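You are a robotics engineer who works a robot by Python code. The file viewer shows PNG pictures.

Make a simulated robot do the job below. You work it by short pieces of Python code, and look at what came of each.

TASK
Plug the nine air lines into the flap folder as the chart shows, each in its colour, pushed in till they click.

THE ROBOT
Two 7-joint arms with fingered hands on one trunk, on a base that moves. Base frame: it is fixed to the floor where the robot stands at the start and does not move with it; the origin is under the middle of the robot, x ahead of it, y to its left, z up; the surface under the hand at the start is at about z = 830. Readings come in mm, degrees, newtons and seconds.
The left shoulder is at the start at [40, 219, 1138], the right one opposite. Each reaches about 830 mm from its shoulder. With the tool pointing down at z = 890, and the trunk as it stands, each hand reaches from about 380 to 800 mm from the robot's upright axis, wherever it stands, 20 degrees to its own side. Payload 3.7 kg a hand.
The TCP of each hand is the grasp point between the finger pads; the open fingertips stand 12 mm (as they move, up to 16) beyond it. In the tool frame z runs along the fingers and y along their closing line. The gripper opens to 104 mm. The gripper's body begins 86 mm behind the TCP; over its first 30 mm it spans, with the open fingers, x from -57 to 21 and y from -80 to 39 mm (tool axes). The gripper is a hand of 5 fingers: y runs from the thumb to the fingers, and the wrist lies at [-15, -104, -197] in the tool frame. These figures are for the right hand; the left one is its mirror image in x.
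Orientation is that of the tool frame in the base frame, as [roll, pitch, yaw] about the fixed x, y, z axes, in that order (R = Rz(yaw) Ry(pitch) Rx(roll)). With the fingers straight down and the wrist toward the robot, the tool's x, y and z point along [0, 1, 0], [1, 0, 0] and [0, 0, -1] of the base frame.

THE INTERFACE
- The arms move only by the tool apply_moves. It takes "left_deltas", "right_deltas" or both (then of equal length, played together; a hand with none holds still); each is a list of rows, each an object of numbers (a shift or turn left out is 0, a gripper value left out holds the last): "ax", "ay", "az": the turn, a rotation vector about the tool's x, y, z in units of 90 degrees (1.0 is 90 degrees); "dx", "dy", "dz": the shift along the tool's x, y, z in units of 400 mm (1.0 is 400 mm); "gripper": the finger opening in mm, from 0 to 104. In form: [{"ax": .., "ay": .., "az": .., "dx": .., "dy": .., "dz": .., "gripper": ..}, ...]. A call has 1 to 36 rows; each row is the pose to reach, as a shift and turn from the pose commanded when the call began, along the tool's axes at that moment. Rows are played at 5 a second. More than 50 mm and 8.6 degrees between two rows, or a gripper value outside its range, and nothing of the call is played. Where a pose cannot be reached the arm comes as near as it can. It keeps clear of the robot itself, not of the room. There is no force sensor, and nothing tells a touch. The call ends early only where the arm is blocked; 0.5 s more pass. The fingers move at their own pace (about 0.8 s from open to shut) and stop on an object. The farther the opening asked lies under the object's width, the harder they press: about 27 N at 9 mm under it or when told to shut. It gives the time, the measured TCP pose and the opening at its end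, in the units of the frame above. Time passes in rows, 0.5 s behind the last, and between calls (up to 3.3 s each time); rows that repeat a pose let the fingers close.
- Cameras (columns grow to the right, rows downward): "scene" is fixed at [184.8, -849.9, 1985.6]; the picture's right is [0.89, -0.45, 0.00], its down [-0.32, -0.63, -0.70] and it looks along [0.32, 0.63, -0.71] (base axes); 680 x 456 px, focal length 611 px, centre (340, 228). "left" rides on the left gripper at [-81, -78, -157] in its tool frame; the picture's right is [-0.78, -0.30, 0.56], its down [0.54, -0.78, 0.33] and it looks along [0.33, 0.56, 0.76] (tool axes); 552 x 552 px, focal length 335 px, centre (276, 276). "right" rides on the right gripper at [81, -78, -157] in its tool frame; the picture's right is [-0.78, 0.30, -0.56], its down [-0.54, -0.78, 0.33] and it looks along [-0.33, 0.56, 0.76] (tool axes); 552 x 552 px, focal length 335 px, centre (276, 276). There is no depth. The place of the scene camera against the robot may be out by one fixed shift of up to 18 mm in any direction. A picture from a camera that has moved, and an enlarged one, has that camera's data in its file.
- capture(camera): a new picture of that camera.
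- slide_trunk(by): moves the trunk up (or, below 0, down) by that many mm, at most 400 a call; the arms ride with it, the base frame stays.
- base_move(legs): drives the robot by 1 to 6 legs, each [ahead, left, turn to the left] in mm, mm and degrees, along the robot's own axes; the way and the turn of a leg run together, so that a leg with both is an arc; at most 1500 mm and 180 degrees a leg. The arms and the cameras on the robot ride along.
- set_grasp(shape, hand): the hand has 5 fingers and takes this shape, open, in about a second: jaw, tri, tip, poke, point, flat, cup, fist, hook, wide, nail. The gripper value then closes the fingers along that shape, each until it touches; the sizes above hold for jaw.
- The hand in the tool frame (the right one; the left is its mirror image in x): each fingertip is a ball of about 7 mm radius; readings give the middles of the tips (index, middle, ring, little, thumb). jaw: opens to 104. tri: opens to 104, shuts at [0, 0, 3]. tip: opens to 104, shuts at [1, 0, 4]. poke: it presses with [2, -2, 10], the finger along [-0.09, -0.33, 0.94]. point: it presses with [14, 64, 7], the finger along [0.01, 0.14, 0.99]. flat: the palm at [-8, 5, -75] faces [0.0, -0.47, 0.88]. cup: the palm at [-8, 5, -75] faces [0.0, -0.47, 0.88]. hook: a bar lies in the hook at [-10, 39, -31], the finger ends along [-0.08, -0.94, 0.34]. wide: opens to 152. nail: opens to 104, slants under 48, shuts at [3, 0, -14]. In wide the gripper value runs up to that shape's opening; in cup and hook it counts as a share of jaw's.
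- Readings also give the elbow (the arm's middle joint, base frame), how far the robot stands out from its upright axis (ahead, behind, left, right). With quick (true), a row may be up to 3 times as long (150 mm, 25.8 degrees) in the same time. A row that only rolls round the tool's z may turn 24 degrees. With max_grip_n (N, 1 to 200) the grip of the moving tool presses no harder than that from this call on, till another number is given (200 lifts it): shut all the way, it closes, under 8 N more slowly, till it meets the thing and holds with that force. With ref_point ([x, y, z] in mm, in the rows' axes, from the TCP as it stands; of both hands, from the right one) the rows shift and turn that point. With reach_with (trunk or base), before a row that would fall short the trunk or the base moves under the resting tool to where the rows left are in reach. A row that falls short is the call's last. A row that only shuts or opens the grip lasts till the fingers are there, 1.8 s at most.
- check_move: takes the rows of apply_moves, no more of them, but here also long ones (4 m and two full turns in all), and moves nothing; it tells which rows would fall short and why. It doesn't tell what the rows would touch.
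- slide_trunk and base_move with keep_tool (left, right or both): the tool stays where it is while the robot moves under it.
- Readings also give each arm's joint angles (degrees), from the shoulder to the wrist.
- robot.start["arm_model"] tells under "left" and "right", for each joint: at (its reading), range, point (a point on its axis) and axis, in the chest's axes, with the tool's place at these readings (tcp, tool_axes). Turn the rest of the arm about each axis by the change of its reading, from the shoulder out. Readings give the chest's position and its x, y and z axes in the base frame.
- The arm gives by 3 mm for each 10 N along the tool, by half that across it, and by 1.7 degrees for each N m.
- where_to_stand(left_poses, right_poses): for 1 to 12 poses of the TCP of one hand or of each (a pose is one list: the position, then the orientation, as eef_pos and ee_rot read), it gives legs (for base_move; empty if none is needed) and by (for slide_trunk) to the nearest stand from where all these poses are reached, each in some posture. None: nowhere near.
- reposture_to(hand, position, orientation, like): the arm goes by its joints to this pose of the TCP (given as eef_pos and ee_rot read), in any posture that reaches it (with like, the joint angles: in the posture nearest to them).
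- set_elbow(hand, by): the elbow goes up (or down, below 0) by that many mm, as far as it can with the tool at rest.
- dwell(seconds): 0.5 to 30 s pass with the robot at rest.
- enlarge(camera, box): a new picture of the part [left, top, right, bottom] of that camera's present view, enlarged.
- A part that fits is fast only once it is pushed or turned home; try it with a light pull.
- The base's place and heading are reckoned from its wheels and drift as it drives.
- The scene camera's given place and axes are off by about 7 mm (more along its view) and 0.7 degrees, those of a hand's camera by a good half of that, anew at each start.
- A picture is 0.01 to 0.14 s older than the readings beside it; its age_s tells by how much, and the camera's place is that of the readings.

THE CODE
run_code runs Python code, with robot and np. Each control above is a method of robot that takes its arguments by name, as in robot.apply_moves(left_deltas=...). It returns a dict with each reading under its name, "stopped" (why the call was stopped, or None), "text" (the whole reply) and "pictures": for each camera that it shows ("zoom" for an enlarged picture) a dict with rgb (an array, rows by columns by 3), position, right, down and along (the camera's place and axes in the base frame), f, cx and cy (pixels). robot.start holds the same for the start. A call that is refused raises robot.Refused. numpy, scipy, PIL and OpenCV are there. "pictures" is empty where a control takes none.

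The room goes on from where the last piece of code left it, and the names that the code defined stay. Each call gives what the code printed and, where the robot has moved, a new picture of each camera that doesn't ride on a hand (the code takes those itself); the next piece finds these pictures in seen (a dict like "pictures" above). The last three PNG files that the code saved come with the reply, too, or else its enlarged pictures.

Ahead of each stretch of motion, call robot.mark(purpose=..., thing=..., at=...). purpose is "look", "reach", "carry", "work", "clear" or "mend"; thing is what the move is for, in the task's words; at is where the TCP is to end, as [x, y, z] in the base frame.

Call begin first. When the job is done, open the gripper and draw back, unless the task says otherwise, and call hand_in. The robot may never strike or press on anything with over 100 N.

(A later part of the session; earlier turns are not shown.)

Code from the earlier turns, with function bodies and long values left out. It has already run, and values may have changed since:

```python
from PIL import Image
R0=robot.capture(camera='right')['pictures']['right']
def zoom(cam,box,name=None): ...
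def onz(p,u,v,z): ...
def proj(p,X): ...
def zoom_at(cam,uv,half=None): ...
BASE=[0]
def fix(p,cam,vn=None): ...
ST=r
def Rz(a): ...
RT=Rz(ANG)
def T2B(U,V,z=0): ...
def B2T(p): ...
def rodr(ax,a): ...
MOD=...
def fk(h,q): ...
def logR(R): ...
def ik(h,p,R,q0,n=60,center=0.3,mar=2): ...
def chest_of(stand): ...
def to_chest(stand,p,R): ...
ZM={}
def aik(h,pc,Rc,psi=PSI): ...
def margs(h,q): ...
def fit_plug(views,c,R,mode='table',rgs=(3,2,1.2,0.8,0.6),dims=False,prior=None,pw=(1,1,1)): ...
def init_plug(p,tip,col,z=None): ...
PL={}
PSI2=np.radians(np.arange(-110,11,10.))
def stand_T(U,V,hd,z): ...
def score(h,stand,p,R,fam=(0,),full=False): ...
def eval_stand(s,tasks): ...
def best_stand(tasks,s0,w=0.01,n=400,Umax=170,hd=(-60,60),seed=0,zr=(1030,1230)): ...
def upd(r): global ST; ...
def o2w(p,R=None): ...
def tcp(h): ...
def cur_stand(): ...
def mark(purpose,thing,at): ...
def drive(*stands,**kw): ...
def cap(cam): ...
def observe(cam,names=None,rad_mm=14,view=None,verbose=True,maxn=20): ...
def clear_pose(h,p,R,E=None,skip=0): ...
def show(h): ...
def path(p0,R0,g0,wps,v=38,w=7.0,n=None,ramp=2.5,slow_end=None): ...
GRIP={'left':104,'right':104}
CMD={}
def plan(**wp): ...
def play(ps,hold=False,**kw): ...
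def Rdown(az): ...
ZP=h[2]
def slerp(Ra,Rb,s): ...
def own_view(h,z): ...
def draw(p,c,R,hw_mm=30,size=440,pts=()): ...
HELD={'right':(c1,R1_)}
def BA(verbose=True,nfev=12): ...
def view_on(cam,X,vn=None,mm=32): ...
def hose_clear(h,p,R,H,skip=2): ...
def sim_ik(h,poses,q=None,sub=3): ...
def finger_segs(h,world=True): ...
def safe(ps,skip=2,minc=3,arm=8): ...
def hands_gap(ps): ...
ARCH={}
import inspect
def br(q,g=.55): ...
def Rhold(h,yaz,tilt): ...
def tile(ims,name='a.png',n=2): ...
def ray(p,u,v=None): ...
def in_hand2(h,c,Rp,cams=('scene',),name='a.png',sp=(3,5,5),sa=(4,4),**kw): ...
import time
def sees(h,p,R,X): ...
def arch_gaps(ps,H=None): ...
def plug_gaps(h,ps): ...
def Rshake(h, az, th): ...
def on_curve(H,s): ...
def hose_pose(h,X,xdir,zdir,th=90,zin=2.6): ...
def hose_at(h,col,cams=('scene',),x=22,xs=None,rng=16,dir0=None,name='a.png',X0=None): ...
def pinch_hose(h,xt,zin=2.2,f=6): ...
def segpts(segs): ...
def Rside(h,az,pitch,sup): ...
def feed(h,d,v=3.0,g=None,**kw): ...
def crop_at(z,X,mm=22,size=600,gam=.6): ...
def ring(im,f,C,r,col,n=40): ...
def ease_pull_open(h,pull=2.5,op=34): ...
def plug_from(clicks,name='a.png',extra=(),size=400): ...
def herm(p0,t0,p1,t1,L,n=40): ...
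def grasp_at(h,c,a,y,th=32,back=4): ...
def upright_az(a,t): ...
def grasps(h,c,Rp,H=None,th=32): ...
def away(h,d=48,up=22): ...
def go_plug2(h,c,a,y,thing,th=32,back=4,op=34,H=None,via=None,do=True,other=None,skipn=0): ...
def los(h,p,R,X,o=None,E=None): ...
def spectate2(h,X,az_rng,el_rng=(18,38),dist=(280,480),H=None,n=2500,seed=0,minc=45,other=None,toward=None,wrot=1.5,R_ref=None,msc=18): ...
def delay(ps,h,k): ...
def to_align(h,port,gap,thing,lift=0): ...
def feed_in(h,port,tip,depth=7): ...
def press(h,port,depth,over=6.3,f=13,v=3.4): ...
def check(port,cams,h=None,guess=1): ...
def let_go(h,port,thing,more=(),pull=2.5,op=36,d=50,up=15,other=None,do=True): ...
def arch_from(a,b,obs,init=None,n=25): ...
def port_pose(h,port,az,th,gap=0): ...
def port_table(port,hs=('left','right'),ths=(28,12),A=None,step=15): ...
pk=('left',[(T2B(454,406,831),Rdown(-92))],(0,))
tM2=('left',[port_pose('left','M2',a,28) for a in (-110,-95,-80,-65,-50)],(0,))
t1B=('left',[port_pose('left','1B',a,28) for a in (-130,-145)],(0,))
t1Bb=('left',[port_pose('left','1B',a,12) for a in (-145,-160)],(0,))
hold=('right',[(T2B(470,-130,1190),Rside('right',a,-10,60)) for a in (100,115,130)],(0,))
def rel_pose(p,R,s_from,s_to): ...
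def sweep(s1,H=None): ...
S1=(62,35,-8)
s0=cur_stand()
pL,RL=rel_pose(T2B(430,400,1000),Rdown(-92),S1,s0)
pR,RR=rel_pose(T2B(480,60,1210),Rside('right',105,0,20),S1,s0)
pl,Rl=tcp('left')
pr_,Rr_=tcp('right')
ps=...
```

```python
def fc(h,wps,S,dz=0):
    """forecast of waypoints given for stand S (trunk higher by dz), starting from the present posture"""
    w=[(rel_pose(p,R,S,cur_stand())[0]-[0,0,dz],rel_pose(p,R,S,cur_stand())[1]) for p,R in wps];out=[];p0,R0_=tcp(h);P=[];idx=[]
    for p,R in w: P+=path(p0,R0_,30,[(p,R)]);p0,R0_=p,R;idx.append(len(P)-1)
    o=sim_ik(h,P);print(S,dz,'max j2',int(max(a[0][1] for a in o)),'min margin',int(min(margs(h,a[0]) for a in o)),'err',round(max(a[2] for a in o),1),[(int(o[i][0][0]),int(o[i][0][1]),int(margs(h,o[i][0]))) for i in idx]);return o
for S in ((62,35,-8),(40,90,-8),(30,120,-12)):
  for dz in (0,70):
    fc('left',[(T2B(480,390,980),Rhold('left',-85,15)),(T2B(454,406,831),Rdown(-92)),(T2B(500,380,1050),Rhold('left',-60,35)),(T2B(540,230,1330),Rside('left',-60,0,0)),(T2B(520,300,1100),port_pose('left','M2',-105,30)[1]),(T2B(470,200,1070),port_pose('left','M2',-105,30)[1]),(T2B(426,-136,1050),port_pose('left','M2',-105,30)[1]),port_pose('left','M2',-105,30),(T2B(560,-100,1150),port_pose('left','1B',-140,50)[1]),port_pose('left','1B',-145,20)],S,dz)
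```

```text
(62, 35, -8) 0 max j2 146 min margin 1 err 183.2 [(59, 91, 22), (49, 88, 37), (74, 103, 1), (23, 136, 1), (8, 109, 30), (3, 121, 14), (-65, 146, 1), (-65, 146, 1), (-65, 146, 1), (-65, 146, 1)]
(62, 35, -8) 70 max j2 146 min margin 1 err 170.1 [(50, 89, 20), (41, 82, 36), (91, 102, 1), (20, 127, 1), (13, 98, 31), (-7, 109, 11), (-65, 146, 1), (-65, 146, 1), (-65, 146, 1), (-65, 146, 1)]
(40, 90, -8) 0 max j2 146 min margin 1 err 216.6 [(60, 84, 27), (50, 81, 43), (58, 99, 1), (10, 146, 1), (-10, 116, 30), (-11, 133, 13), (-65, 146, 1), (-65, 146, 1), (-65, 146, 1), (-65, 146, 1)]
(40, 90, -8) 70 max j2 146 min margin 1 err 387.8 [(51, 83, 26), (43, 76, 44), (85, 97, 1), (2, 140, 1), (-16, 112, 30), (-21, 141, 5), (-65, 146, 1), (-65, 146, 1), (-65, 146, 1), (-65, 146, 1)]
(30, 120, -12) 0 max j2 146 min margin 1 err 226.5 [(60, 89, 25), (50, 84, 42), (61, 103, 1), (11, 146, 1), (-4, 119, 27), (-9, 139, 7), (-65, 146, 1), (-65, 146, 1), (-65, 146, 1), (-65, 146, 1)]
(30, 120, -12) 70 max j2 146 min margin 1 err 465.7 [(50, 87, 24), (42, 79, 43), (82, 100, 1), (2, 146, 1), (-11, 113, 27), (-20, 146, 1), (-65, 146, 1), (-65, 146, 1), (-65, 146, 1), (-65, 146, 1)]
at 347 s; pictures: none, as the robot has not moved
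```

```python
_score=score
def score(h,stand,p,R,fam=(0,),full=False):
    pc,Rc=to_chest(stand,p,R);s=aik(h,pc,Rc,PSI2)
    if s is None: return (-99,None) if full else -99
    Q,E=s;d=np.linalg.norm(pc+Rc@ZM[h]['wt']-ZM[h]['S']);c,Rb=chest_of(stand);Ew=E@Rb.T+c;U=(Ew@RT)[:,0];Qf=Q[list(fam)]
    sc=np.minimum(margs(h,Qf),np.where(U>280,(Ew[:,2]-915)/2,99));sc=np.minimum(sc,(606-d)/1.5);sc=np.minimum(sc,(np.abs(E[:,1])-190)/2)
    sc=np.minimum(sc,np.abs(Qf[...,5])*1.5+5);sc=np.minimum(sc,100-Qf[...,1])
    i=np.unravel_index(sc.argmax(),sc.shape)
    return (sc[i],Q[fam[i[0]],i[1]]) if full else sc[i]
print(MOD['left']['rng'].tolist(),MOD['right']['rng'].tolist())
tM2=('left',[port_pose('left','M2',a,28) for a in (-110,-95,-80)],(0,))
t0=time.time();print('all',best_stand([pk,tM2,t1B,t1Bb,hold],(60,35,-8,1140),n=400,w=.015,zr=(1100,1260)),time.time()-t0)
print('ins',best_stand([tM2,t1B,t1Bb,hold],(120,-200,8,1140),n=300,w=.015,zr=(1100,1260)))
print('pick',best_stand([pk],(60,35,-8,1180),n=300,w=.02,zr=(1100,1260)))
for nm in ('KB1','KB2'):
    c,Rp=PL[nm][:2];az=np.degrees(np.arctan2(*B2T(Rp[:,0]*100)[[1,0]]));print(nm,round(az),best_stand([('left',[(c+[0,0,3],Rdown(az-90))],(0,))],(*cur_stand()[:3],1140),n=300,w=.02,zr=(1100,1260)))
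```

```text
[[-66.0, 170.0], [-23.0, 147.0], [-147.0, 147.0], [2.0, 144.0], [-164.0, 164.0], [-115.0, 115.0], [-172.0, 172.0]] [[-66.0, 170.0], [-23.0, 147.0], [-147.0, 147.0], [2.0, 144.0], [-164.0, 164.0], [-115.0, 115.0], [-172.0, 172.0]]
all (array([  50.6,   80.8,  -15.2, 1221.3]), array([37., 35., 40., 38., 35.])) 7.578304052352905
ins (array([  58.3,   52.1,  -12.2, 1256.1]), array([35., 36., 36., 39.]))
pick (array([  60.3,   32.6,  -11.2, 1216.4]), array([35.]))
KB1 40 (array([ 135.6, -328.2,  -23.4, 1150.4]), array([35.]))
KB2 40 (array([ 152.6, -343.6,  -26.5, 1149.1]), array([36.]))
at 347 s; pictures: none, as the robot has not moved
```

```python
def run_ik(h,stn,wps,q0):
    """posture through waypoints (world poses) for a stand; returns per-waypoint q and worst figures on the way"""
    q=np.array(q0,float);pp,RR,_,_=fk(h,q);out=[];c,Rb=chest_of(stn)
    for P,Rw in wps:
        p,R=to_chest(stn,P,Rw);n=max(2,int(np.linalg.norm(p-pp)/18),int(np.degrees(np.linalg.norm(logR(R@RR.T)))/4));p0,R0_=pp,RR;j2=-99;mg=99;er=0;ez=9999
        for s in np.arange(1,n+1)/n:
            q,e=ik(h,p0+(p-p0)*s,slerp(R0_,R,s),q,n=4,center=0,mar=1);j2=max(j2,q[1]);mg=min(mg,margs(h,q));er=max(er,e)
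        pp,RR,Pj,_=fk(h,q);out.append((q.copy(),j2,mg,er,B2T(Rb@Pj[3]+c)))
    return out
def brief(o): return ' '.join(f"[{int(a[1])},{int(a[2])}{'' if a[3]<2 else ' ERR'},E{int(a[4][2])}]" for a in o)
def starts(h,stn,p,R,minm=12,step=2):
    Q,E=aik(h,*to_chest(stn,p,R),PSI2);return [q for q in Q[0] if margs(h,q)>minm and q[1]<88][::step]
Rm=port_pose('left','M2',-105,30)[1]
seq=[(T2B(454,406,831),Rdown(-92)),(T2B(520,350,1050),Rhold('left',-70,35)),(T2B(580,200,1330),Rhold('left',-45,62)),(T2B(560,280,1120),Rm),(T2B(500,180,1070),Rm),(T2B(426,-136,1050),Rm),port_pose('left','M2',-105,30),(T2B(600,-80,1150),port_pose('left','1B',-140,30)[1]@rodr(np.array([1.,0,0]),-.7)),port_pose('left','1B',-145,20)]
for S in ((50,80,-15,1220),(58,50,-12,1256),(50,80,-15,1150)):
    stn=stand_T(*S);print(S)
    for q in starts('left',stn,*seq[0]): print('  ',q.round().astype(int),brief(run_ik('left',stn,seq,q)))
```

```text
(50, 80, -15, 1220)
   [-21  84 -11  95 125 -54 -95] [84,38,E1182] [101,1,E1212] [103,1,E1227] [92,18,E1224] [88,11,E1209] [79,7,E1146] [17,26,E1068] [39,29,E1190] [40,1,E1239]
   [-24  70   6  95 108 -68 -88] [70,42,E1117] [70,32,E1096] [92,19,E1239] [91,18,E1231] [99,11,E1260] [146,1 ERR,E1329] [146,1 ERR,E1323] [146,1,E1326] [146,1 ERR,E1321]
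   [-18  56  15  95  95 -82 -84] [56,32,E1052] [56,30,E1039] [94,19,E1251] [95,18,E1254] [111,11,E1328] [146,1 ERR,E1329] [146,1 ERR,E1323] [146,1,E1326] [146,1 ERR,E1321]
   [-11  43  24  95  82 -98 -85] [42,17,E995] [42,14,E988] [43,19,E1059] [55,18,E1073] [54,11,E1032] [46,7,E1019] [10,18,E964] [29,29,E1075] [31,40,E1098]
(58, 50, -12, 1256)
   [  10   80  -43   86  126  -56 -103] [80,38,E1192] [98,1,E1231] [102,1 ERR,E1262] [94,18,E1259] [89,13,E1253] [81,7,E1204] [18,23,E1120] [41,28,E1238] [40,1,E1250]
   [-11  68  -8  86 108 -69 -95] [68,46,E1135] [70,26,E1142] [89,19,E1258] [91,17,E1263] [97,11,E1278] [146,1 ERR,E1363] [146,1 ERR,E1358] [146,1 ERR,E1360] [146,1 ERR,E1356]
   [-11  55   7  86  93 -83 -93] [55,32,E1077] [55,29,E1070] [77,19,E1197] [95,18,E1290] [110,13,E1354] [146,1 ERR,E1363] [146,1 ERR,E1358] [146,1 ERR,E1360] [146,1 ERR,E1356]
   [ -7  42  19  86  79 -97 -93] [42,18,E1026] [42,13,E1019] [38,19,E1057] [50,18,E1081] [49,13,E1035] [41,7,E1009] [9,20,E969] [27,28,E1076] [30,38,E1112]
(50, 80, -15, 1150)
   [-40  75  27 102 113 -71 -82] [75,26,E1084] [73,26,E1058] [98,25,E1206] [97,24,E1189] [101,13,E1210] [146,1 ERR,E1263] [146,1 ERR,E1256] [145,1,E1269] [146,1 ERR,E1253]
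   [-22  62  24 102 100 -87 -77] [61,28,E1011] [61,26,E1005] [106,25,E1248] [107,24,E1251] [122,13,E1321] [146,1 ERR,E1263] [146,1 ERR,E1256] [145,1,E1269] [146,1 ERR,E1253]
   [ -11   48   28  102   89 -103  -76] [48,12,E947] [48,11,E953] [58,24,E1075] [70,24,E1091] [70,13,E1064] [62,10,E1052] [14,17,E973] [33,26,E1082] [34,41,E1071]
at 347 s; pictures: none, as the robot has not moved
```

```python
S1=(50,80,-15);mark('reach','black air line 1B-M2',T2B(454,406,831))
upd(robot.slide_trunk(by=80));CMD.clear();show('left');show('right');s0=cur_stand()
pR,RR=rel_pose(T2B(500,40,1230),Rside('right',105,0,25),S1,s0);pr_,Rr_=tcp('right');pl,Rl=tcp('left')
for P,ya,tl in (((560,370,1020),-65,15),((520,380,1000),-75,12),((480,390,980),-85,10)):
    pL,RL=rel_pose(T2B(*P),Rhold('left',ya,tl),S1,s0);ps=plan(left=[((pl+pL)/2+T2B(30,30,20),slerp(Rl,RL,.5),28,36),(pL,RL,22,32)],right=[(pR,RR,40,22)]);print(B2T(pL),B2T(pR));safe(ps);print(hands_gap(ps),arch_gaps(ps))
```

```text
left t 348.0 tcp [ 724.9  -52.  1064.4] gap 35.7 q [ 87.  24. -73.  47. 107. -77. -19.] elbow [ 417.9  117.8 1212.3] chest z 1220.2
right t 348.0 tcp [ 546.1 -248.8 1063.3] gap 39.9 q [ 35.  33. -30.  92. 119. -83.  90.] elbow [ 391.6 -608.6 1009.3] chest z 1220.2
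[ 491.4  204.  1020. ] [ 563.9 -123.5 1230. ]
left 14 rows {'table': 198, 'board': 167, 'chart': 151, 'wall': 276, 'plugs': 151} arm 225 q [ 58.  94. -67.  98. 138. -50. -67.] elbow [ 101.  280. 1229.] margin 25 max j2 93
right 14 rows {'table': 170, 'board': 123, 'chart': 224, 'wall': 345, 'plugs': 132} arm 125 q [ 57.  19. -34. 100.  93. -66.  84.] elbow [ 477. -523. 1069.] margin 32 max j2 32
229 {}
[ 450.6  197.7 1000. ] [ 563.9 -123.5 1230. ]
left 14 rows {'table': 180, 'board': 144, 'chart': 152, 'wall': 276, 'plugs': 113} arm 225 q [ 57.  96. -69.  99. 140. -57. -77.] elbow [  91.  278. 1235.] margin 23 max j2 95
right 14 rows {'table': 170, 'board': 123, 'chart': 224, 'wall': 345, 'plugs': 132} arm 125 q [ 57.  19. -34. 100.  93. -66.  84.] elbow [ 477. -523. 1069.] margin 32 max j2 32
229 {}
[409.9 191.4 980. ] [ 563.9 -123.5 1230. ]
left 15 rows {'table': 161, 'board': 121, 'chart': 152, 'wall': 277, 'plugs': 86} arm 224 q [ 55.  98. -72. 101. 142. -62. -87.] elbow [  82.  276. 1241.] margin 22 max j2 97
right 15 rows {'table': 170, 'board': 123, 'chart': 224, 'wall': 345, 'plugs': 132} arm 125 q [ 57.  19. -34. 100.  93. -66.  84.] elbow [ 477. -523. 1069.] margin 32 max j2 32
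227 {}
at 348 s; pictures: scene
```

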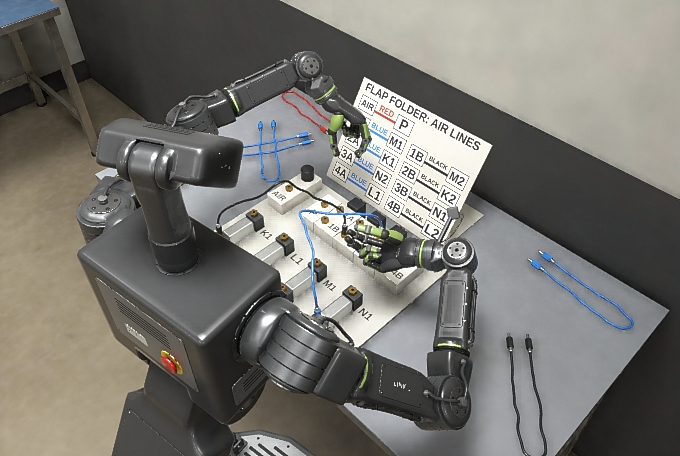

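```python
stn0=stand_T(*cur_stand());stn1=stand_T(*S1,1220);pL,RL=rel_pose(T2B(520,385,1000),Rhold('left',-75,15),S1,s0);mid=((pl+pL)/2+T2B(30,30,20),slerp(Rl,RL,.5))
for q in starts('left',stn0,pl,Rl,5,1):
    o=run_ik('left',stn0,[(pl,Rl),mid,(pL,RL)],q);print(q.round().astype(int),brief(o),'|',brief(run_ik('left',stn1,seq,o[-1][0])))
```

```text
[ 101   23 -112   46  143  -66  -28] [23,21,E1271] [60,22,E1260] [97,25,E1209] | [96,18,E1209] [102,4,E1200] [103,4,E1230] [92,18,E1225] [88,11,E1218] [80,7,E1187] [16,26,E1102] [40,29,E1217] [40,1,E1239]
[  97   24 -101   46  132  -69  -25] [24,31,E1254] [61,32,E1239] [96,23,E1218] | [96,23,E1207] [101,1,E1212] [103,1,E1227] [92,18,E1224] [88,11,E1209] [79,7,E1146] [17,26,E1068] [39,29,E1190] [40,1,E1239]
[ 93  25 -90  46 122 -72 -22] [24,41,E1237] [61,40,E1218] [96,20,E1226] | [96,21,E1206] [101,1,E1212] [103,1,E1227] [92,18,E1224] [88,11,E1209] [79,7,E1146] [17,26,E1068] [39,29,E1190] [40,1,E1239]
[ 89  24 -79  46 113 -76 -20] [24,39,E1220] [60,40,E1197] [96,18,E1234] | [96,19,E1205] [101,1,E1212] [103,1,E1227] [92,18,E1224] [88,11,E1209] [79,7,E1146] [17,26,E1068] [39,29,E1190] [40,1,E1239]
[ 85  23 -68  46 103 -79 -19] [23,35,E1203] [58,36,E1175] [97,15,E1244] | [96,16,E1203] [101,1,E1212] [103,1,E1227] [92,18,E1224] [88,11,E1209] [79,7,E1146] [17,26,E1068] [39,29,E1190] [40,1,E1239]
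[ 81  22 -58  46  94 -83 -18] [21,31,E1187] [55,31,E1151] [99,10,E1260] | [98,12,E1201] [101,1,E1212] [103,1,E1227] [92,18,E1224] [88,11,E1209] [79,7,E1146] [17,26,E1068] [39,29,E1190] [40,1,E1239]
[ 78  19 -47  46  85 -87 -18] [19,27,E1173] [51,27,E1125] [103,2,E1285] | [102,4,E1197] [101,1,E1212] [103,1,E1227] [92,18,E1224] [88,11,E1209] [79,7,E1146] [17,26,E1068] [39,29,E1190] [40,1,E1239]
[ 76  17 -37  46  76 -91 -19] [16,23,E1160] [45,22,E1100] [64,23,E1074] | [60,28,E1046] [54,28,E1034] [82,19,E1191] [104,18,E1285] [119,11,E1365] [146,1 ERR,E1329] [146,1 ERR,E1323] [146,1,E1326] [146,1 ERR,E1321]
[ 74  13 -27  46  66 -95 -20] [13,19,E1150] [39,15,E1079] [50,15,E1024] | [48,15,E999] [43,15,E991] [45,19,E1064] [58,18,E1081] [57,11,E1042] [49,7,E1023] [11,18,E967] [29,29,E1080] [32,40,E1100]
[ 72  10 -18  46  57 -99 -22] [9,16,E1143] [32,8,E1063] [40,4,E996] | [40,4,E970] [35,5,E970] [32,12,E1040] [40,6,E1032] [39,7,E981] [29,7,E991] [5,15,E939] [21,29,E1039] [25,37,E1077]
[  71    6   -8   46   47 -102  -25] [6,12,E1138] [25,1,E1054] [38,1,E989] | [37,1,E962] [33,1,E966] [29,8,E1039] [35,1,E1024] [34,1,E970] [23,4,E982] [2,14,E932] [18,26,E1026] [22,35,E1070]
[  71    3    1   46   37 -105  -28] [2,10,E1137] [24,1,E1053] [38,1,E989] | [37,1,E962] [33,1,E966] [29,8,E1039] [35,1,E1024] [34,1,E970] [23,4,E982] [2,14,E932] [18,26,E1026] [22,35,E1070]
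[  71   -1   10   46   27 -107  -31] [-1,8,E1138] [24,1,E1053] [38,1,E989] | [37,1,E962] [33,1,E966] [29,8,E1039] [35,1,E1024] [34,1,E970] [23,4,E982] [2,14,E932] [18,26,E1026] [22,35,E1070]
at 348 s; pictures: none, as the robot has not moved
```

```python
pm,Rm_=mid[0]+T2B(-10,0,0),mid[1]
ps=plan(left=[(pm,Rm_,24,32)],right=[(pR,RR,40,24)]);ok=safe(ps);print(hands_gap(ps),arch_gaps(ps))
if ok:
    play(ps);E=ST['left_elbow'][2];upd(robot.set_elbow(hand='left',by=float(1072-E)));show('left')
    print(brief(run_ik('left',stn1,[rel_pose(*tcp('left'),cur_stand(),S1),(T2B(470,400,930),Rhold('left',-88,5))]+seq,ST['left_joint angles'])));sweep(S1)
```

```text
left 12 rows {'table': 236, 'board': 171, 'chart': 151, 'wall': 275, 'plugs': 173} arm 224 q [ 75.  61. -66.  80. 114. -71. -35.] elbow [ 269.  254. 1186.] margin 37 max j2 61
right 12 rows {'table': 171, 'board': 123, 'chart': 225, 'wall': 346, 'plugs': 132} arm 125 q [ 57.  19. -34. 100.  93. -66.  84.] elbow [ 477. -523. 1069.] margin 32 max j2 32
182 {}
left t 351.6 tcp [ 606.2  104.2 1052.6] gap 25.4 q [ 75.  61. -66.  81. 114. -71. -35.] elbow [ 265.6  255.3 1185.7] chest z 1219.5
   err [-0.6 -1.   0.4] [-0.2  0.1 -0.2]
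right t 351.6 tcp [ 564.3 -123.9 1231.5] gap 39.9 q [ 57.  19. -33. 100.  94. -66.  84.] elbow [ 474.9 -520.9 1072.6] chest z 1219.5
   err [ 0.4 -0.4  1.5] [-0.  -0.1  0.2]
left t 353.4 tcp [ 606.3  104.  1052.4] gap 25.4 q [  49.   39.  -10.   81.   80. -100.  -31.] elbow [ 312.2  193.3 1072.9] chest z 1219.2
[39,14,E1074] [51,12,E1022] [48,13,E1002] [44,16,E994] [47,19,E1068] [59,18,E1088] [59,11,E1050] [51,7,E1026] [11,18,E970] [30,29,E1084] [33,40,E1102]
sweep room/arch/forearm {'left': [136, 132, 143], 'right': [136, 84, 128]}
at 353 s; pictures: scene
```

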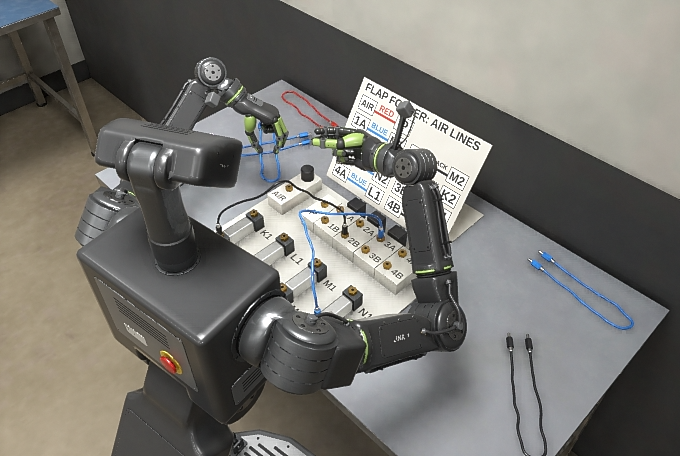

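```python
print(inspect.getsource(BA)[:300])
drive(S1);CMD.clear();show('left');show('right')
l=observe('left');r_=observe('right');BA()
tile([br(l,.8),br(r_,.8)],'a.png',2)
```

```text
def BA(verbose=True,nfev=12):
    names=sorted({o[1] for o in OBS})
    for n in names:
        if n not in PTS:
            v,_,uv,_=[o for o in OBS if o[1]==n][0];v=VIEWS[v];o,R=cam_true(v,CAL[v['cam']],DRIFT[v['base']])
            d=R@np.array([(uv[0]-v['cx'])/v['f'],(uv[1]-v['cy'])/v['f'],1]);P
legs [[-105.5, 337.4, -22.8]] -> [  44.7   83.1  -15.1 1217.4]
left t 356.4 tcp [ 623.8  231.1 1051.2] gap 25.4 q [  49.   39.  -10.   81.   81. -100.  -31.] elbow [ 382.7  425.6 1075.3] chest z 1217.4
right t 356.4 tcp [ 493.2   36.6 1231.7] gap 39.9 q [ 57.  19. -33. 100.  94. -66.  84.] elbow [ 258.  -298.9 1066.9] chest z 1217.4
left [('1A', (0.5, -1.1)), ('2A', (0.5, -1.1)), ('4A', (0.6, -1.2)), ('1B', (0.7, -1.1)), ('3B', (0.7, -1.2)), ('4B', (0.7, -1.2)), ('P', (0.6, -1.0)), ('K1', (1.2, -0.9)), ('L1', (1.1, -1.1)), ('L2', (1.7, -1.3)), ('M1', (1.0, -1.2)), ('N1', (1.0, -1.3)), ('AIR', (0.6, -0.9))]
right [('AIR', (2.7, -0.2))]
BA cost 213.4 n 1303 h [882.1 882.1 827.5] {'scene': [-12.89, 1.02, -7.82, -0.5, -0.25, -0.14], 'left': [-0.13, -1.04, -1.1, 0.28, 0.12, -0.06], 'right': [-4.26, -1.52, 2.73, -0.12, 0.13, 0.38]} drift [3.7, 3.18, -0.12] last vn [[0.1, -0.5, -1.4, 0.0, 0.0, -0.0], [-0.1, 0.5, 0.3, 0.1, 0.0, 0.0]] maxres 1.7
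at 356 s; pictures: scene, a.png
```

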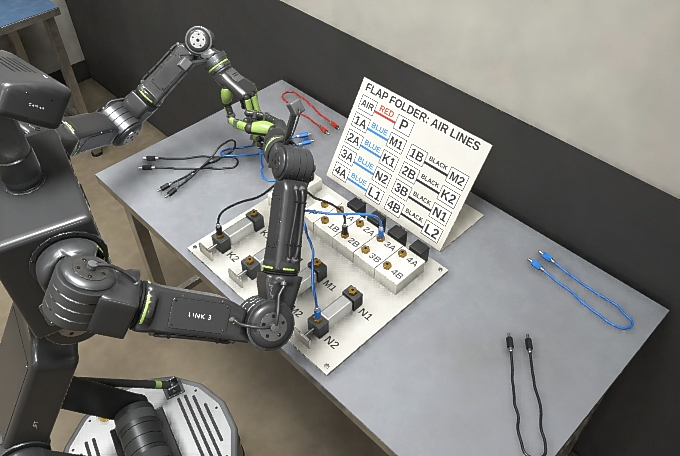

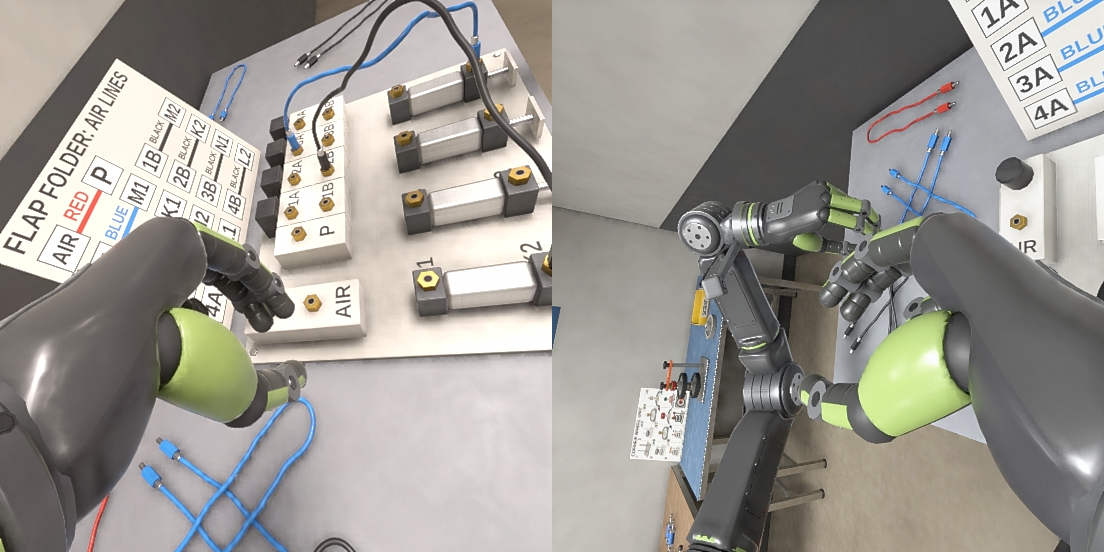

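```python
za=fix(dict(zoom('scene',[132,125,246,201]),base=BASE[0]),'scene'); tile([br(za,.7).resize((1360,912),Image.BICUBIC)],'a.png',1)
```

```text
at 356 s; pictures: a.png
```

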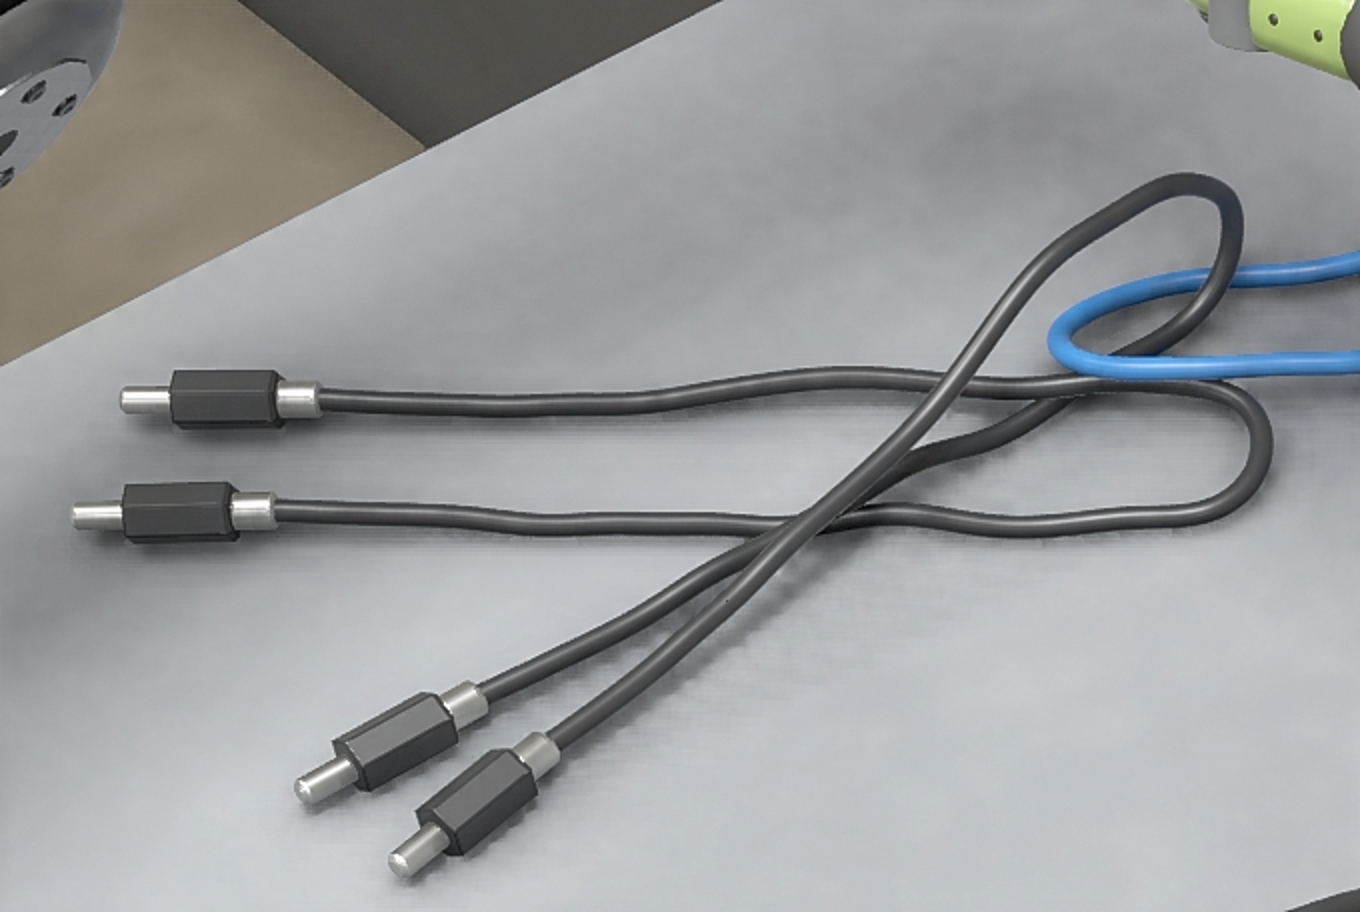

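```python
def table_plug(views,c,R,**kw):
    c=np.array(c,float);c[2]=ZP;return fit_plug(views,c,R,pw=(1,.4,.4),**kw)
def az_of(v): v=B2T(v*1000);return round(float(np.degrees(np.arctan2(v[1],v[0]))),1)
for nm,tp,cl in (('KD1',(400,862),(548,747)),('KD2',(305,790),(478,697)),('KC1',(122,400),(318,398)),('KC2',(76,516),(273,510))):
    c,R=init_plug(za,np.array(tp)/2,np.array(cl)/2);PL[nm]=table_plug([za],c,R);print(nm,B2T(PL[nm][0]),az_of(PL[nm][1][:,0]))
tile([draw(za,*PL[k],size=380) for k in ('KD1','KD2','KC1','KC2')],'a.png',4)
for uv in [(790,530),(1060,385),(1120,360),(1230,275),(1270,440),(1055,340)]: print(uv,B2T(onz(za,uv[0]/2,uv[1]/2,ZP+2)))
```

```text
KD1 [458.4 377.3 827.5] -167.8
KD2 [456.4 408.8 827.5] 179.2
KC1 [498.6 547.2 827.5] 135.4
KC2 [466.2 517.5 827.5] 138.5
(790, 530) [567.2 404.4 829.5]
(1060, 385) [648.2 402.7 829.5]
(1120, 360) [664.9 400.  829.5]
(1230, 275) [705.7 407.6 829.5]
(1270, 440) [672.1 348.5 829.5]
(1055, 340) [658.1 417.9 829.5]
at 356 s; pictures: a.png
```

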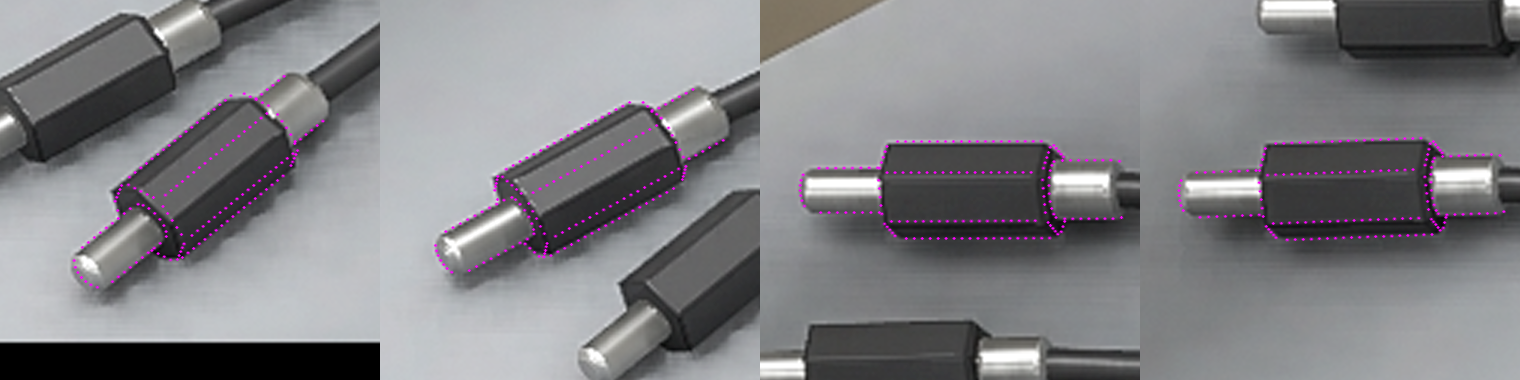

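```python
c,Rp=PL['KD1'];Rg=Rdown(az_of(Rp[:,0])+90);pg=np.r_[c[:2],ZP+3.8];pl,Rl=tcp('left')
ps=plan(left=[(T2B(490,365,945),slerp(Rl,Rg,.85),22,34),(pg+[0,0,32],Rg,22,22)]);ok=safe(ps);print(hands_gap(ps),arch_gaps(ps))
if ok: mark('reach','black air line 1B-M2',pg);play(ps)
def lying(h,c,Rp,name='a.png'):
    """lying plug: own camera (tool frame) and scene together"""
    return in_hand2(h,c,Rp,cams=('scene',),sp=(2,2,1),sa=(3,3),rolls=(0,15,30,45),n=2400,name=name)
ct,Rt=lying('left',c,Rp);p,R=tcp('left');print(B2T(p+R@ct),B2T(R@Rt[:,0]).round(2),np.degrees(np.arctan2(Rt[2,1],Rt[1,1])))
```

```text
left 13 rows {'table': 48, 'board': 164, 'chart': 266, 'wall': 382, 'plugs': 210} arm 160 q [-13.  43.  26. 106.  81. -91. -65.] elbow [166. 506. 993.] margin 14 max j2 51
211 {}
left t 359.3 tcp [456.9 377.8 864.2] gap 23.4 q [-14.  43.  26. 106.  81. -91. -64.] elbow [163.6 510.7 996.1] chest z 1218.6
   err [-1.5  0.5  0.9] [-0.1  0.   0.1]
in hand [ 0.7 -0.1 37.8] theta -87.7 ay -1.7 | pinch is back 0.7 off-axis -34.7 side -0.1 score [75. 76.] off [[-0.0, -0.0, 0.0], [0.7, 0.1, -0.4]]
    {'index': [6.7, 34.6, 18.0], 'middle': [-10.0, 34.4, 18.4], 'thumb': [-0.4, 34.9, -19.2]}
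[457.5 378.  826.4] [-1.  -0.2 -0. ] -31.13814097574348
at 359 s; pictures: scene, a.png
```

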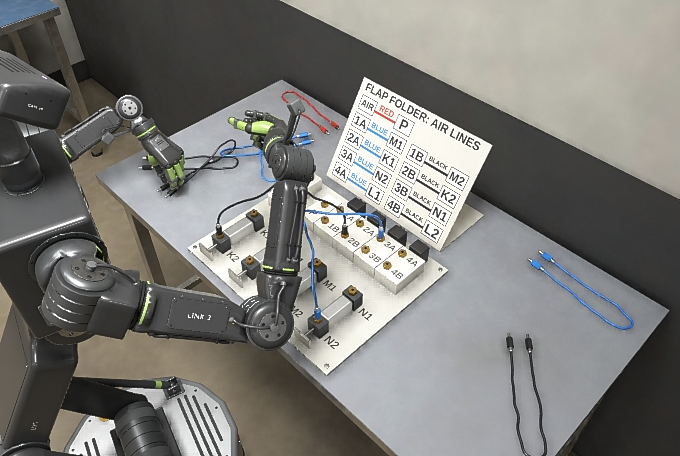

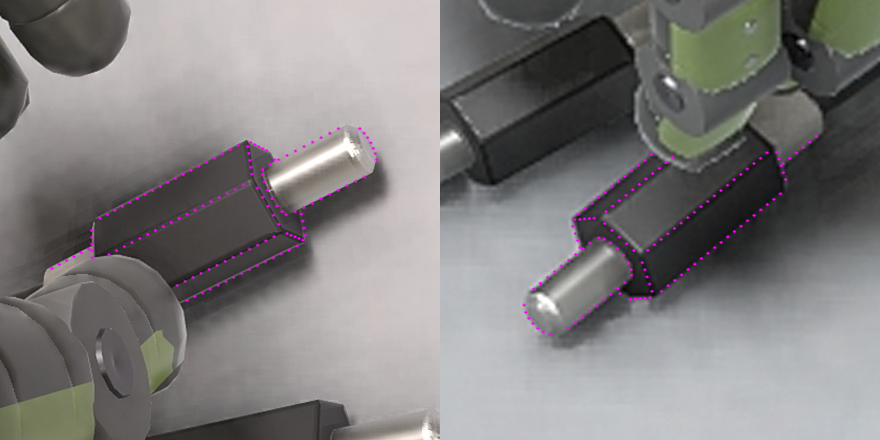

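```python
def pick_down(h,ct,zc=3.4,f=7.5):
    p,R=tcp(h);q=p+R@np.array([ct[0],ct[1],ct[2]-zc]);ps=plan(**{h:[(q,R,GRIP[h])]},v=13);ps[h]+=[(q,R,GRIP[h]),(q,R,0)];play(ps,max_grip_n=f);T=ST[h+'_fingertips'];print(T[0],T[1],T[4]);return q,R
c=p+R@ct;Rp=R@Rt;q,R=pick_down('left',ct)
ct,Rt=lying('left',c,Rp);HELD['left']=(ct,Rt)
```

```text
left t 361.8 tcp [458.7 377.2 831.5] gap 8.0 q [-14.  41.  23. 103.  79. -88. -68.] elbow [161.2 503.7 991.1] chest z 1219.3
   err [ 1.2 -0.8  1.7] [0.3 0.1 0.1]
[-8.6, 10.3, 5.9] [8.7, 10.7, 4.0] [-0.8, -18.1, 4.1]
in hand [-0.4 -2.3  6.6] theta -92.4 ay -0.7 | pinch is back 0.3 off-axis -3.5 side -2.3 score [50. 39.] off [[-0.0, 0.0, 0.0], [0.3, -0.4, -0.5]]
    {'index': [8.0, 0.4, 12.6], 'middle': [-9.2, 3.0, 13.0], 'thumb': [0.7, 2.5, -15.8]}
at 362 s; pictures: scene, a.png
```

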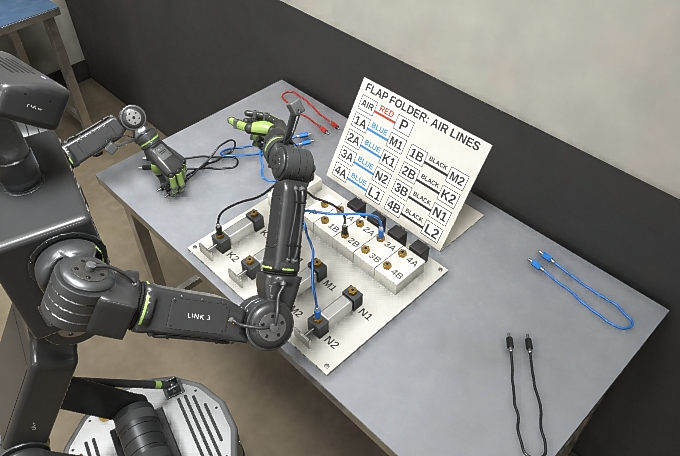

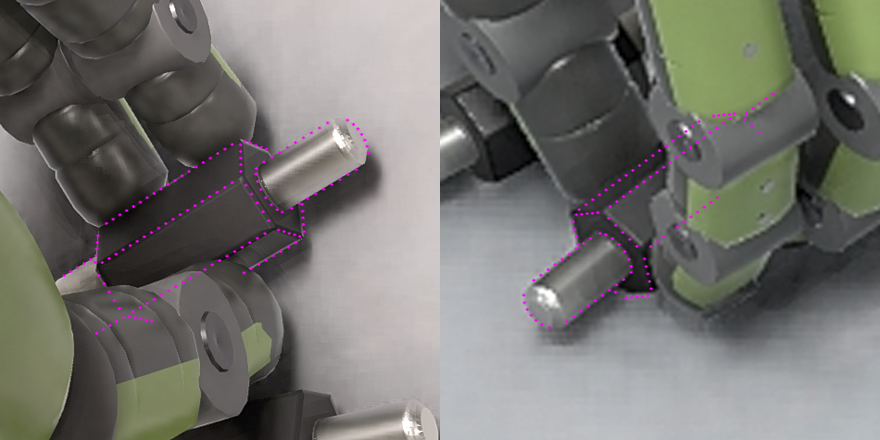

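```python
pl,Rl=tcp('left');RLh=Rside('left',-45,20,0);PLh=T2B(650,300,1385)
w1=[(pl+T2B(8,0,0)+[0,0,50],Rl,0,16),(T2B(560,385,1030),slerp(Rl,RLh,.25),0,26),(T2B(680,385,1180),slerp(Rl,RLh,.6),0,24)]
print(brief(run_ik('left',stand_T(*cur_stand()),[w[:2] for w in w1]+[(PLh,RLh)],ST['left_joint angles'])))
ps=plan(left=w1);ok=safe(ps,skip=5,minc=-2);print(hands_gap(ps),arch_gaps(ps))
if ok and hands_gap(ps)>30:
    mark('carry','black air line 1B-M2',PLh);play(ps);print(ST['left_fingertips']);tile([br(zoom('scene',[110,30,330,220]),.7),br(cap('right'),.8)],'a.png',2)
```

```text
[44,22,E1001] [51,21,E1035] [53,23,E1078] [56,18,E1170]
left 21 rows {'table': 22, 'board': 173, 'chart': 382, 'wall': 358, 'plugs': 233} arm 144 q [ 34.  54.  17.  84.  83. -75.  12.] elbow [ 322.  505. 1080.] margin 21 max j2 53
337 {}
left t 366.8 tcp [ 680.   385.8 1178.8] gap 0.2 q [ 33.  54.  18.  85.  84. -74.  12.] elbow [ 319.5  507.5 1080.6] chest z 1218.9
   err [-0.   0.8 -1.2] [ 0.  -0.2 -0.5]
[[-8.9, 4.4, 3.8], [9.9, 3.3, 3.7], [25.1, -5.1, -66.4], [37.2, -5.9, -70.4], [-0.6, -2.7, 3.1]]
at 367 s; pictures: scene, a.png
```

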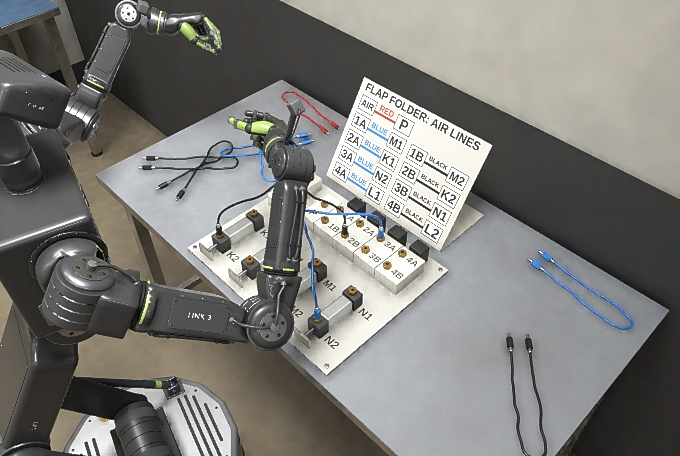

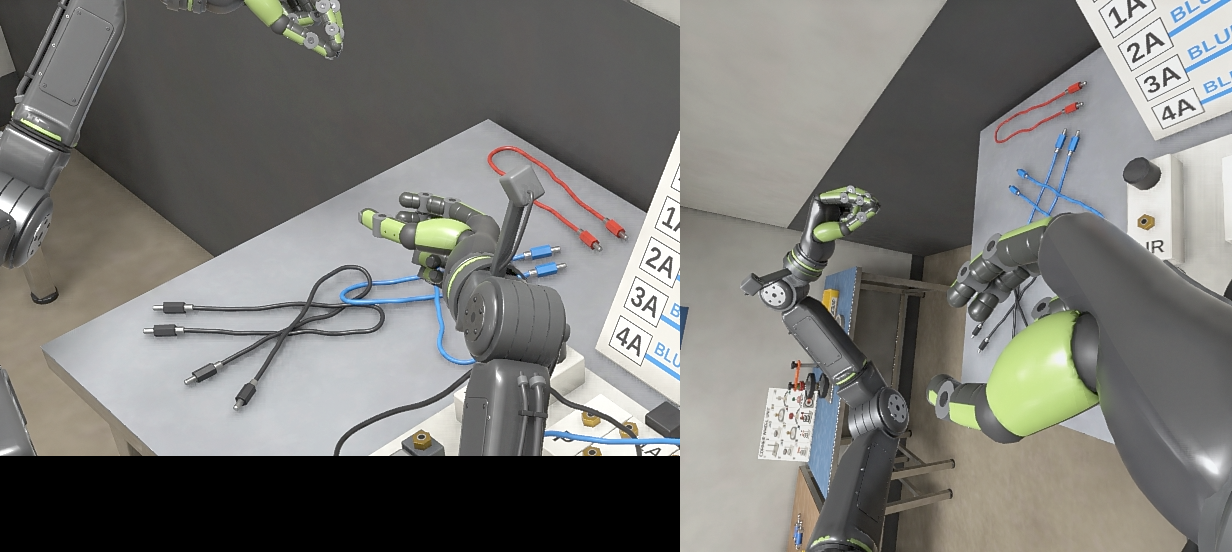

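```python
za=fix(dict(zoom('scene',[132,135,246,211]),base=BASE[0]),'scene');tile([br(za,.7).resize((1360,912),Image.BICUBIC)],'a.png',1)
```

```text
at 367 s; pictures: a.png
```

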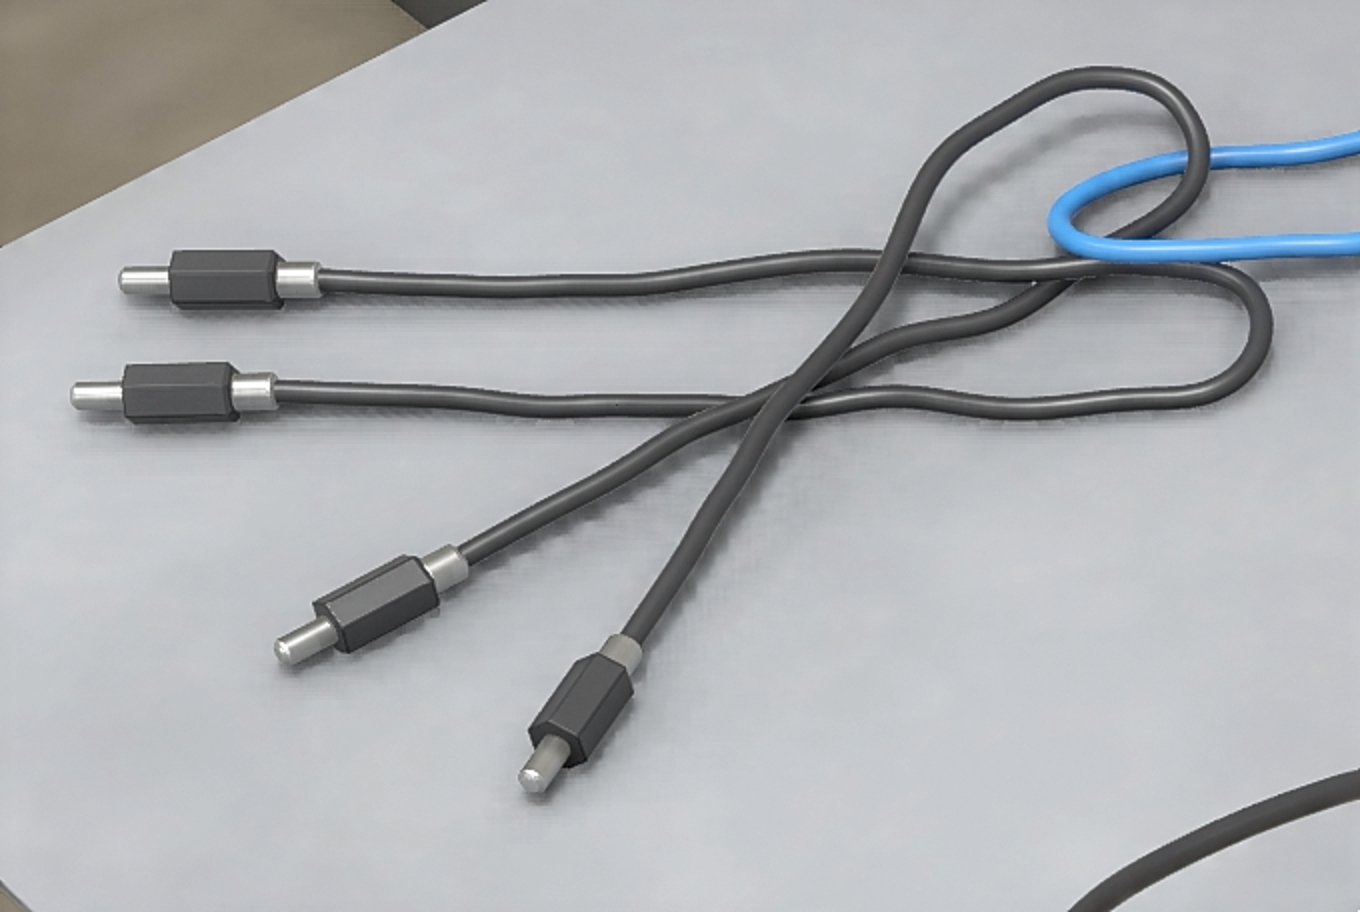

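```python
c,R=init_plug(za,np.array((532,780))/2,np.array((628,645))/2);PL['KD1']=table_plug([za],c,R);c,Rp=PL['KD1'];print(B2T(c),az_of(Rp[:,0]))
Rg=Rdown(az_of(Rp[:,0])+90);pg=np.r_[c[:2],ZP];pl,Rl=tcp('left');mark('mend','black air line 1B-M2',pg)
upd(robot.set_grasp(shape='nail',hand='left'));GRIP['left']=104;print(ST['left_fingertips'])
ps=plan(left=[(T2B(520,352,985),slerp(Rl,Rg,.8),50,36),(pg+[0,0,34],Rg,26,24)]);ok=safe(ps);print(hands_gap(ps),arch_gaps(ps))
if ok: play(ps);print(ST['left_fingertips'],ST['left_finger_gap'])
p,R=tcp('left');zo=own_view('left',zoom_at('left',proj(own_view('left',R0),np.array([0,0,15.])),90));tile([br(zo,.6),br(view_on('scene',p),.6)],'a.png',2)
```

```text
[470.2 351.4 827.5] -152.9
[[-1.4, 54.2, 3.7], [8.6, -6.0, -43.6], [25.4, -5.6, -59.4], [35.6, -7.0, -64.6], [0.2, -56.2, 3.5]]
left 16 rows {'table': 46, 'board': 140, 'chart': 370, 'wall': 359, 'plugs': 191} arm 160 q [-15.  42.  23. 112.  74. -81. -47.] elbow [156. 505. 991.] margin 27 max j2 53
310 {}
left t 371.9 tcp [468.6 350.1 861.5] gap 26.8 q [-16.  41.  23. 113.  74. -81. -47.] elbow [153.6 504.9 991.8] chest z 1220.4
   err [-1.5 -1.4  0. ] [-0.4  0.2  0.3]
[[-2.3, 17.3, -13.7], [8.8, -3.5, -48.0], [25.1, -6.6, -56.0], [35.6, -8.1, -63.5], [-2.3, -21.7, -15.1]] 26.8
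at 372 s; pictures: scene, a.png
```

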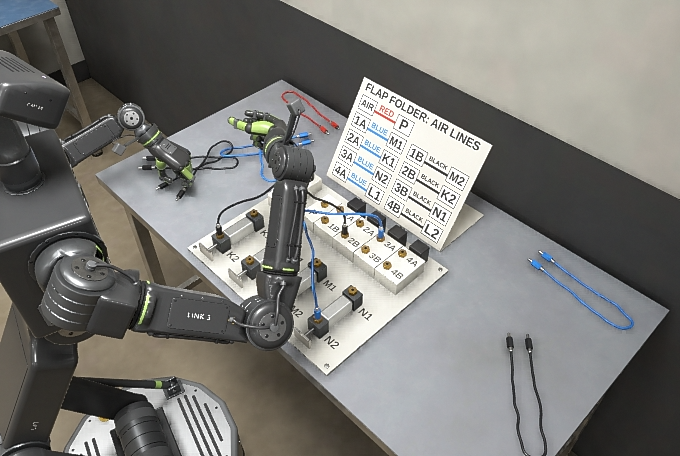

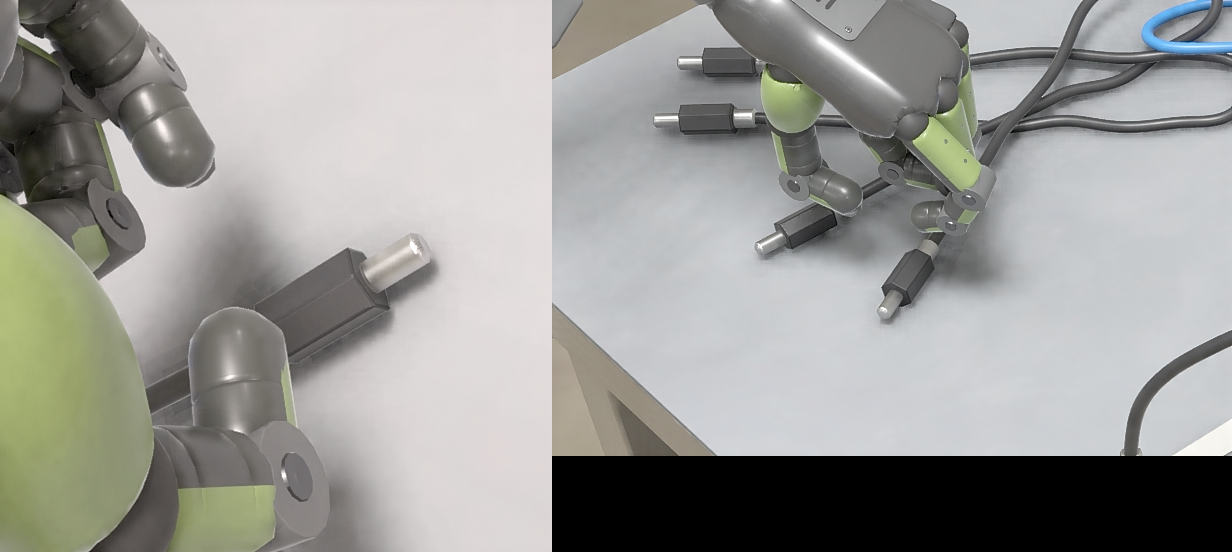

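```python
_fs=finger_segs
def finger_segs(h,world=True):
    if ST[h+'_shape']!='nail': return _fs(h,world)
    T=np.array(ST[h+'_fingertips']);segs=[(T[4],T[4]+[0,-20,-8],8.5),(T[4]+[0,-20,-8],T[4]+[0,-25,-40],10),(T[0],T[0]+[0,18,-7],7.8),(T[0]+[0,18,-7],T[0]+[0,32,-25],9)]
    if world: p,R=tcp(h);segs=[(p+R@a,p+R@b,r) for a,b,r in segs]
    return segs
ct,Rt=lying('left',c,Rp);p,R=tcp('left');print(B2T(p+R@ct),np.degrees(np.arctan2(Rt[2,1],Rt[1,1])))
```

```text
in hand [ 3.  -2.4 35. ] theta -89.9 ay 1.7 | pinch is back -3.0 off-axis -31.9 side -2.4 score [ 66. 108.] off [[-0.0, -0.0, -0.0], [0.1, 0.4, 0.2]]
    {'index': [5.7, 48.7, 19.7], 'middle': [-6.0, 83.0, -1.1], 'thumb': [4.6, 50.1, -19.3]}
[470.  353.4 826.5] -35.3233381790587
at 372 s; pictures: a.png
```

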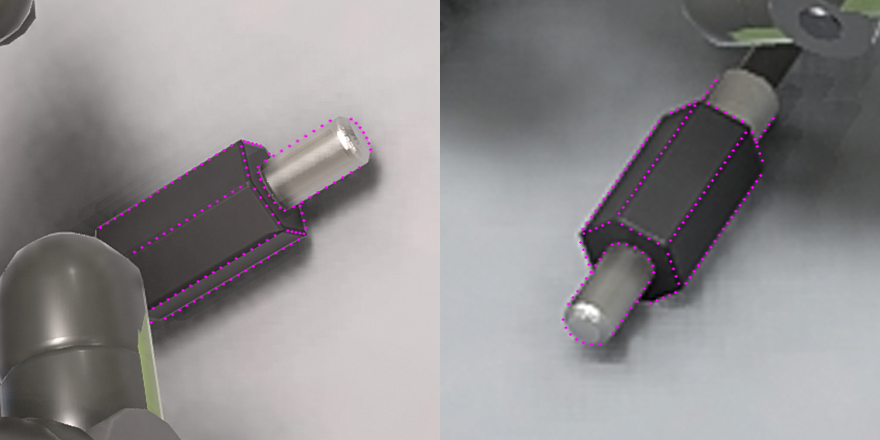

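```python
def nail_down(h,ct,Rt,rear=2,f=5,over=4.):
    p,R=tcp(h);T=np.array(ST[h+'_fingertips']);m=(T[0]+T[4])/2;m[1]*=.7;low=max((Rt@[0,np.cos(a),np.sin(a)])[2] for a in np.radians(60*np.arange(6)))*7.7;tg=ct-Rt[:,0]*rear;tg[2]=ct[2]+low-over;q=p+R@(tg-m)
    ps=plan(**{h:[(q-R[:,2]*9,R,GRIP[h],18),(q,R,GRIP[h],6)]});ps[h]+=[(q,R,0)];play(ps,hold=True,max_grip_n=f);T=ST[h+'_fingertips'];print(T[0],T[4]);return q,R
c=p+R@ct;Rp=R@Rt;q,R=nail_down('left',ct,Rt)
zo=own_view('left',zoom_at('left',proj(own_view('left',R0),np.array([0,0,-12.])),56));tile([br(zo,.6),br(view_on('scene',c),.6)],'a.png',2)
```

```text
left t 374.0 tcp [476.2 352.1 813.3] gap 17.4 q [-15.  39.  19. 106.  71. -76. -54.] elbow [148.7 493.7 978.7] chest z 1219.7
   err [ 1.9 -1.8  4.9] [ 0.  -0.4 -0.1]
[-4.2, 14.2, -14.5] [-2.2, -16.0, -15.2]
at 374 s; pictures: scene, a.png
```

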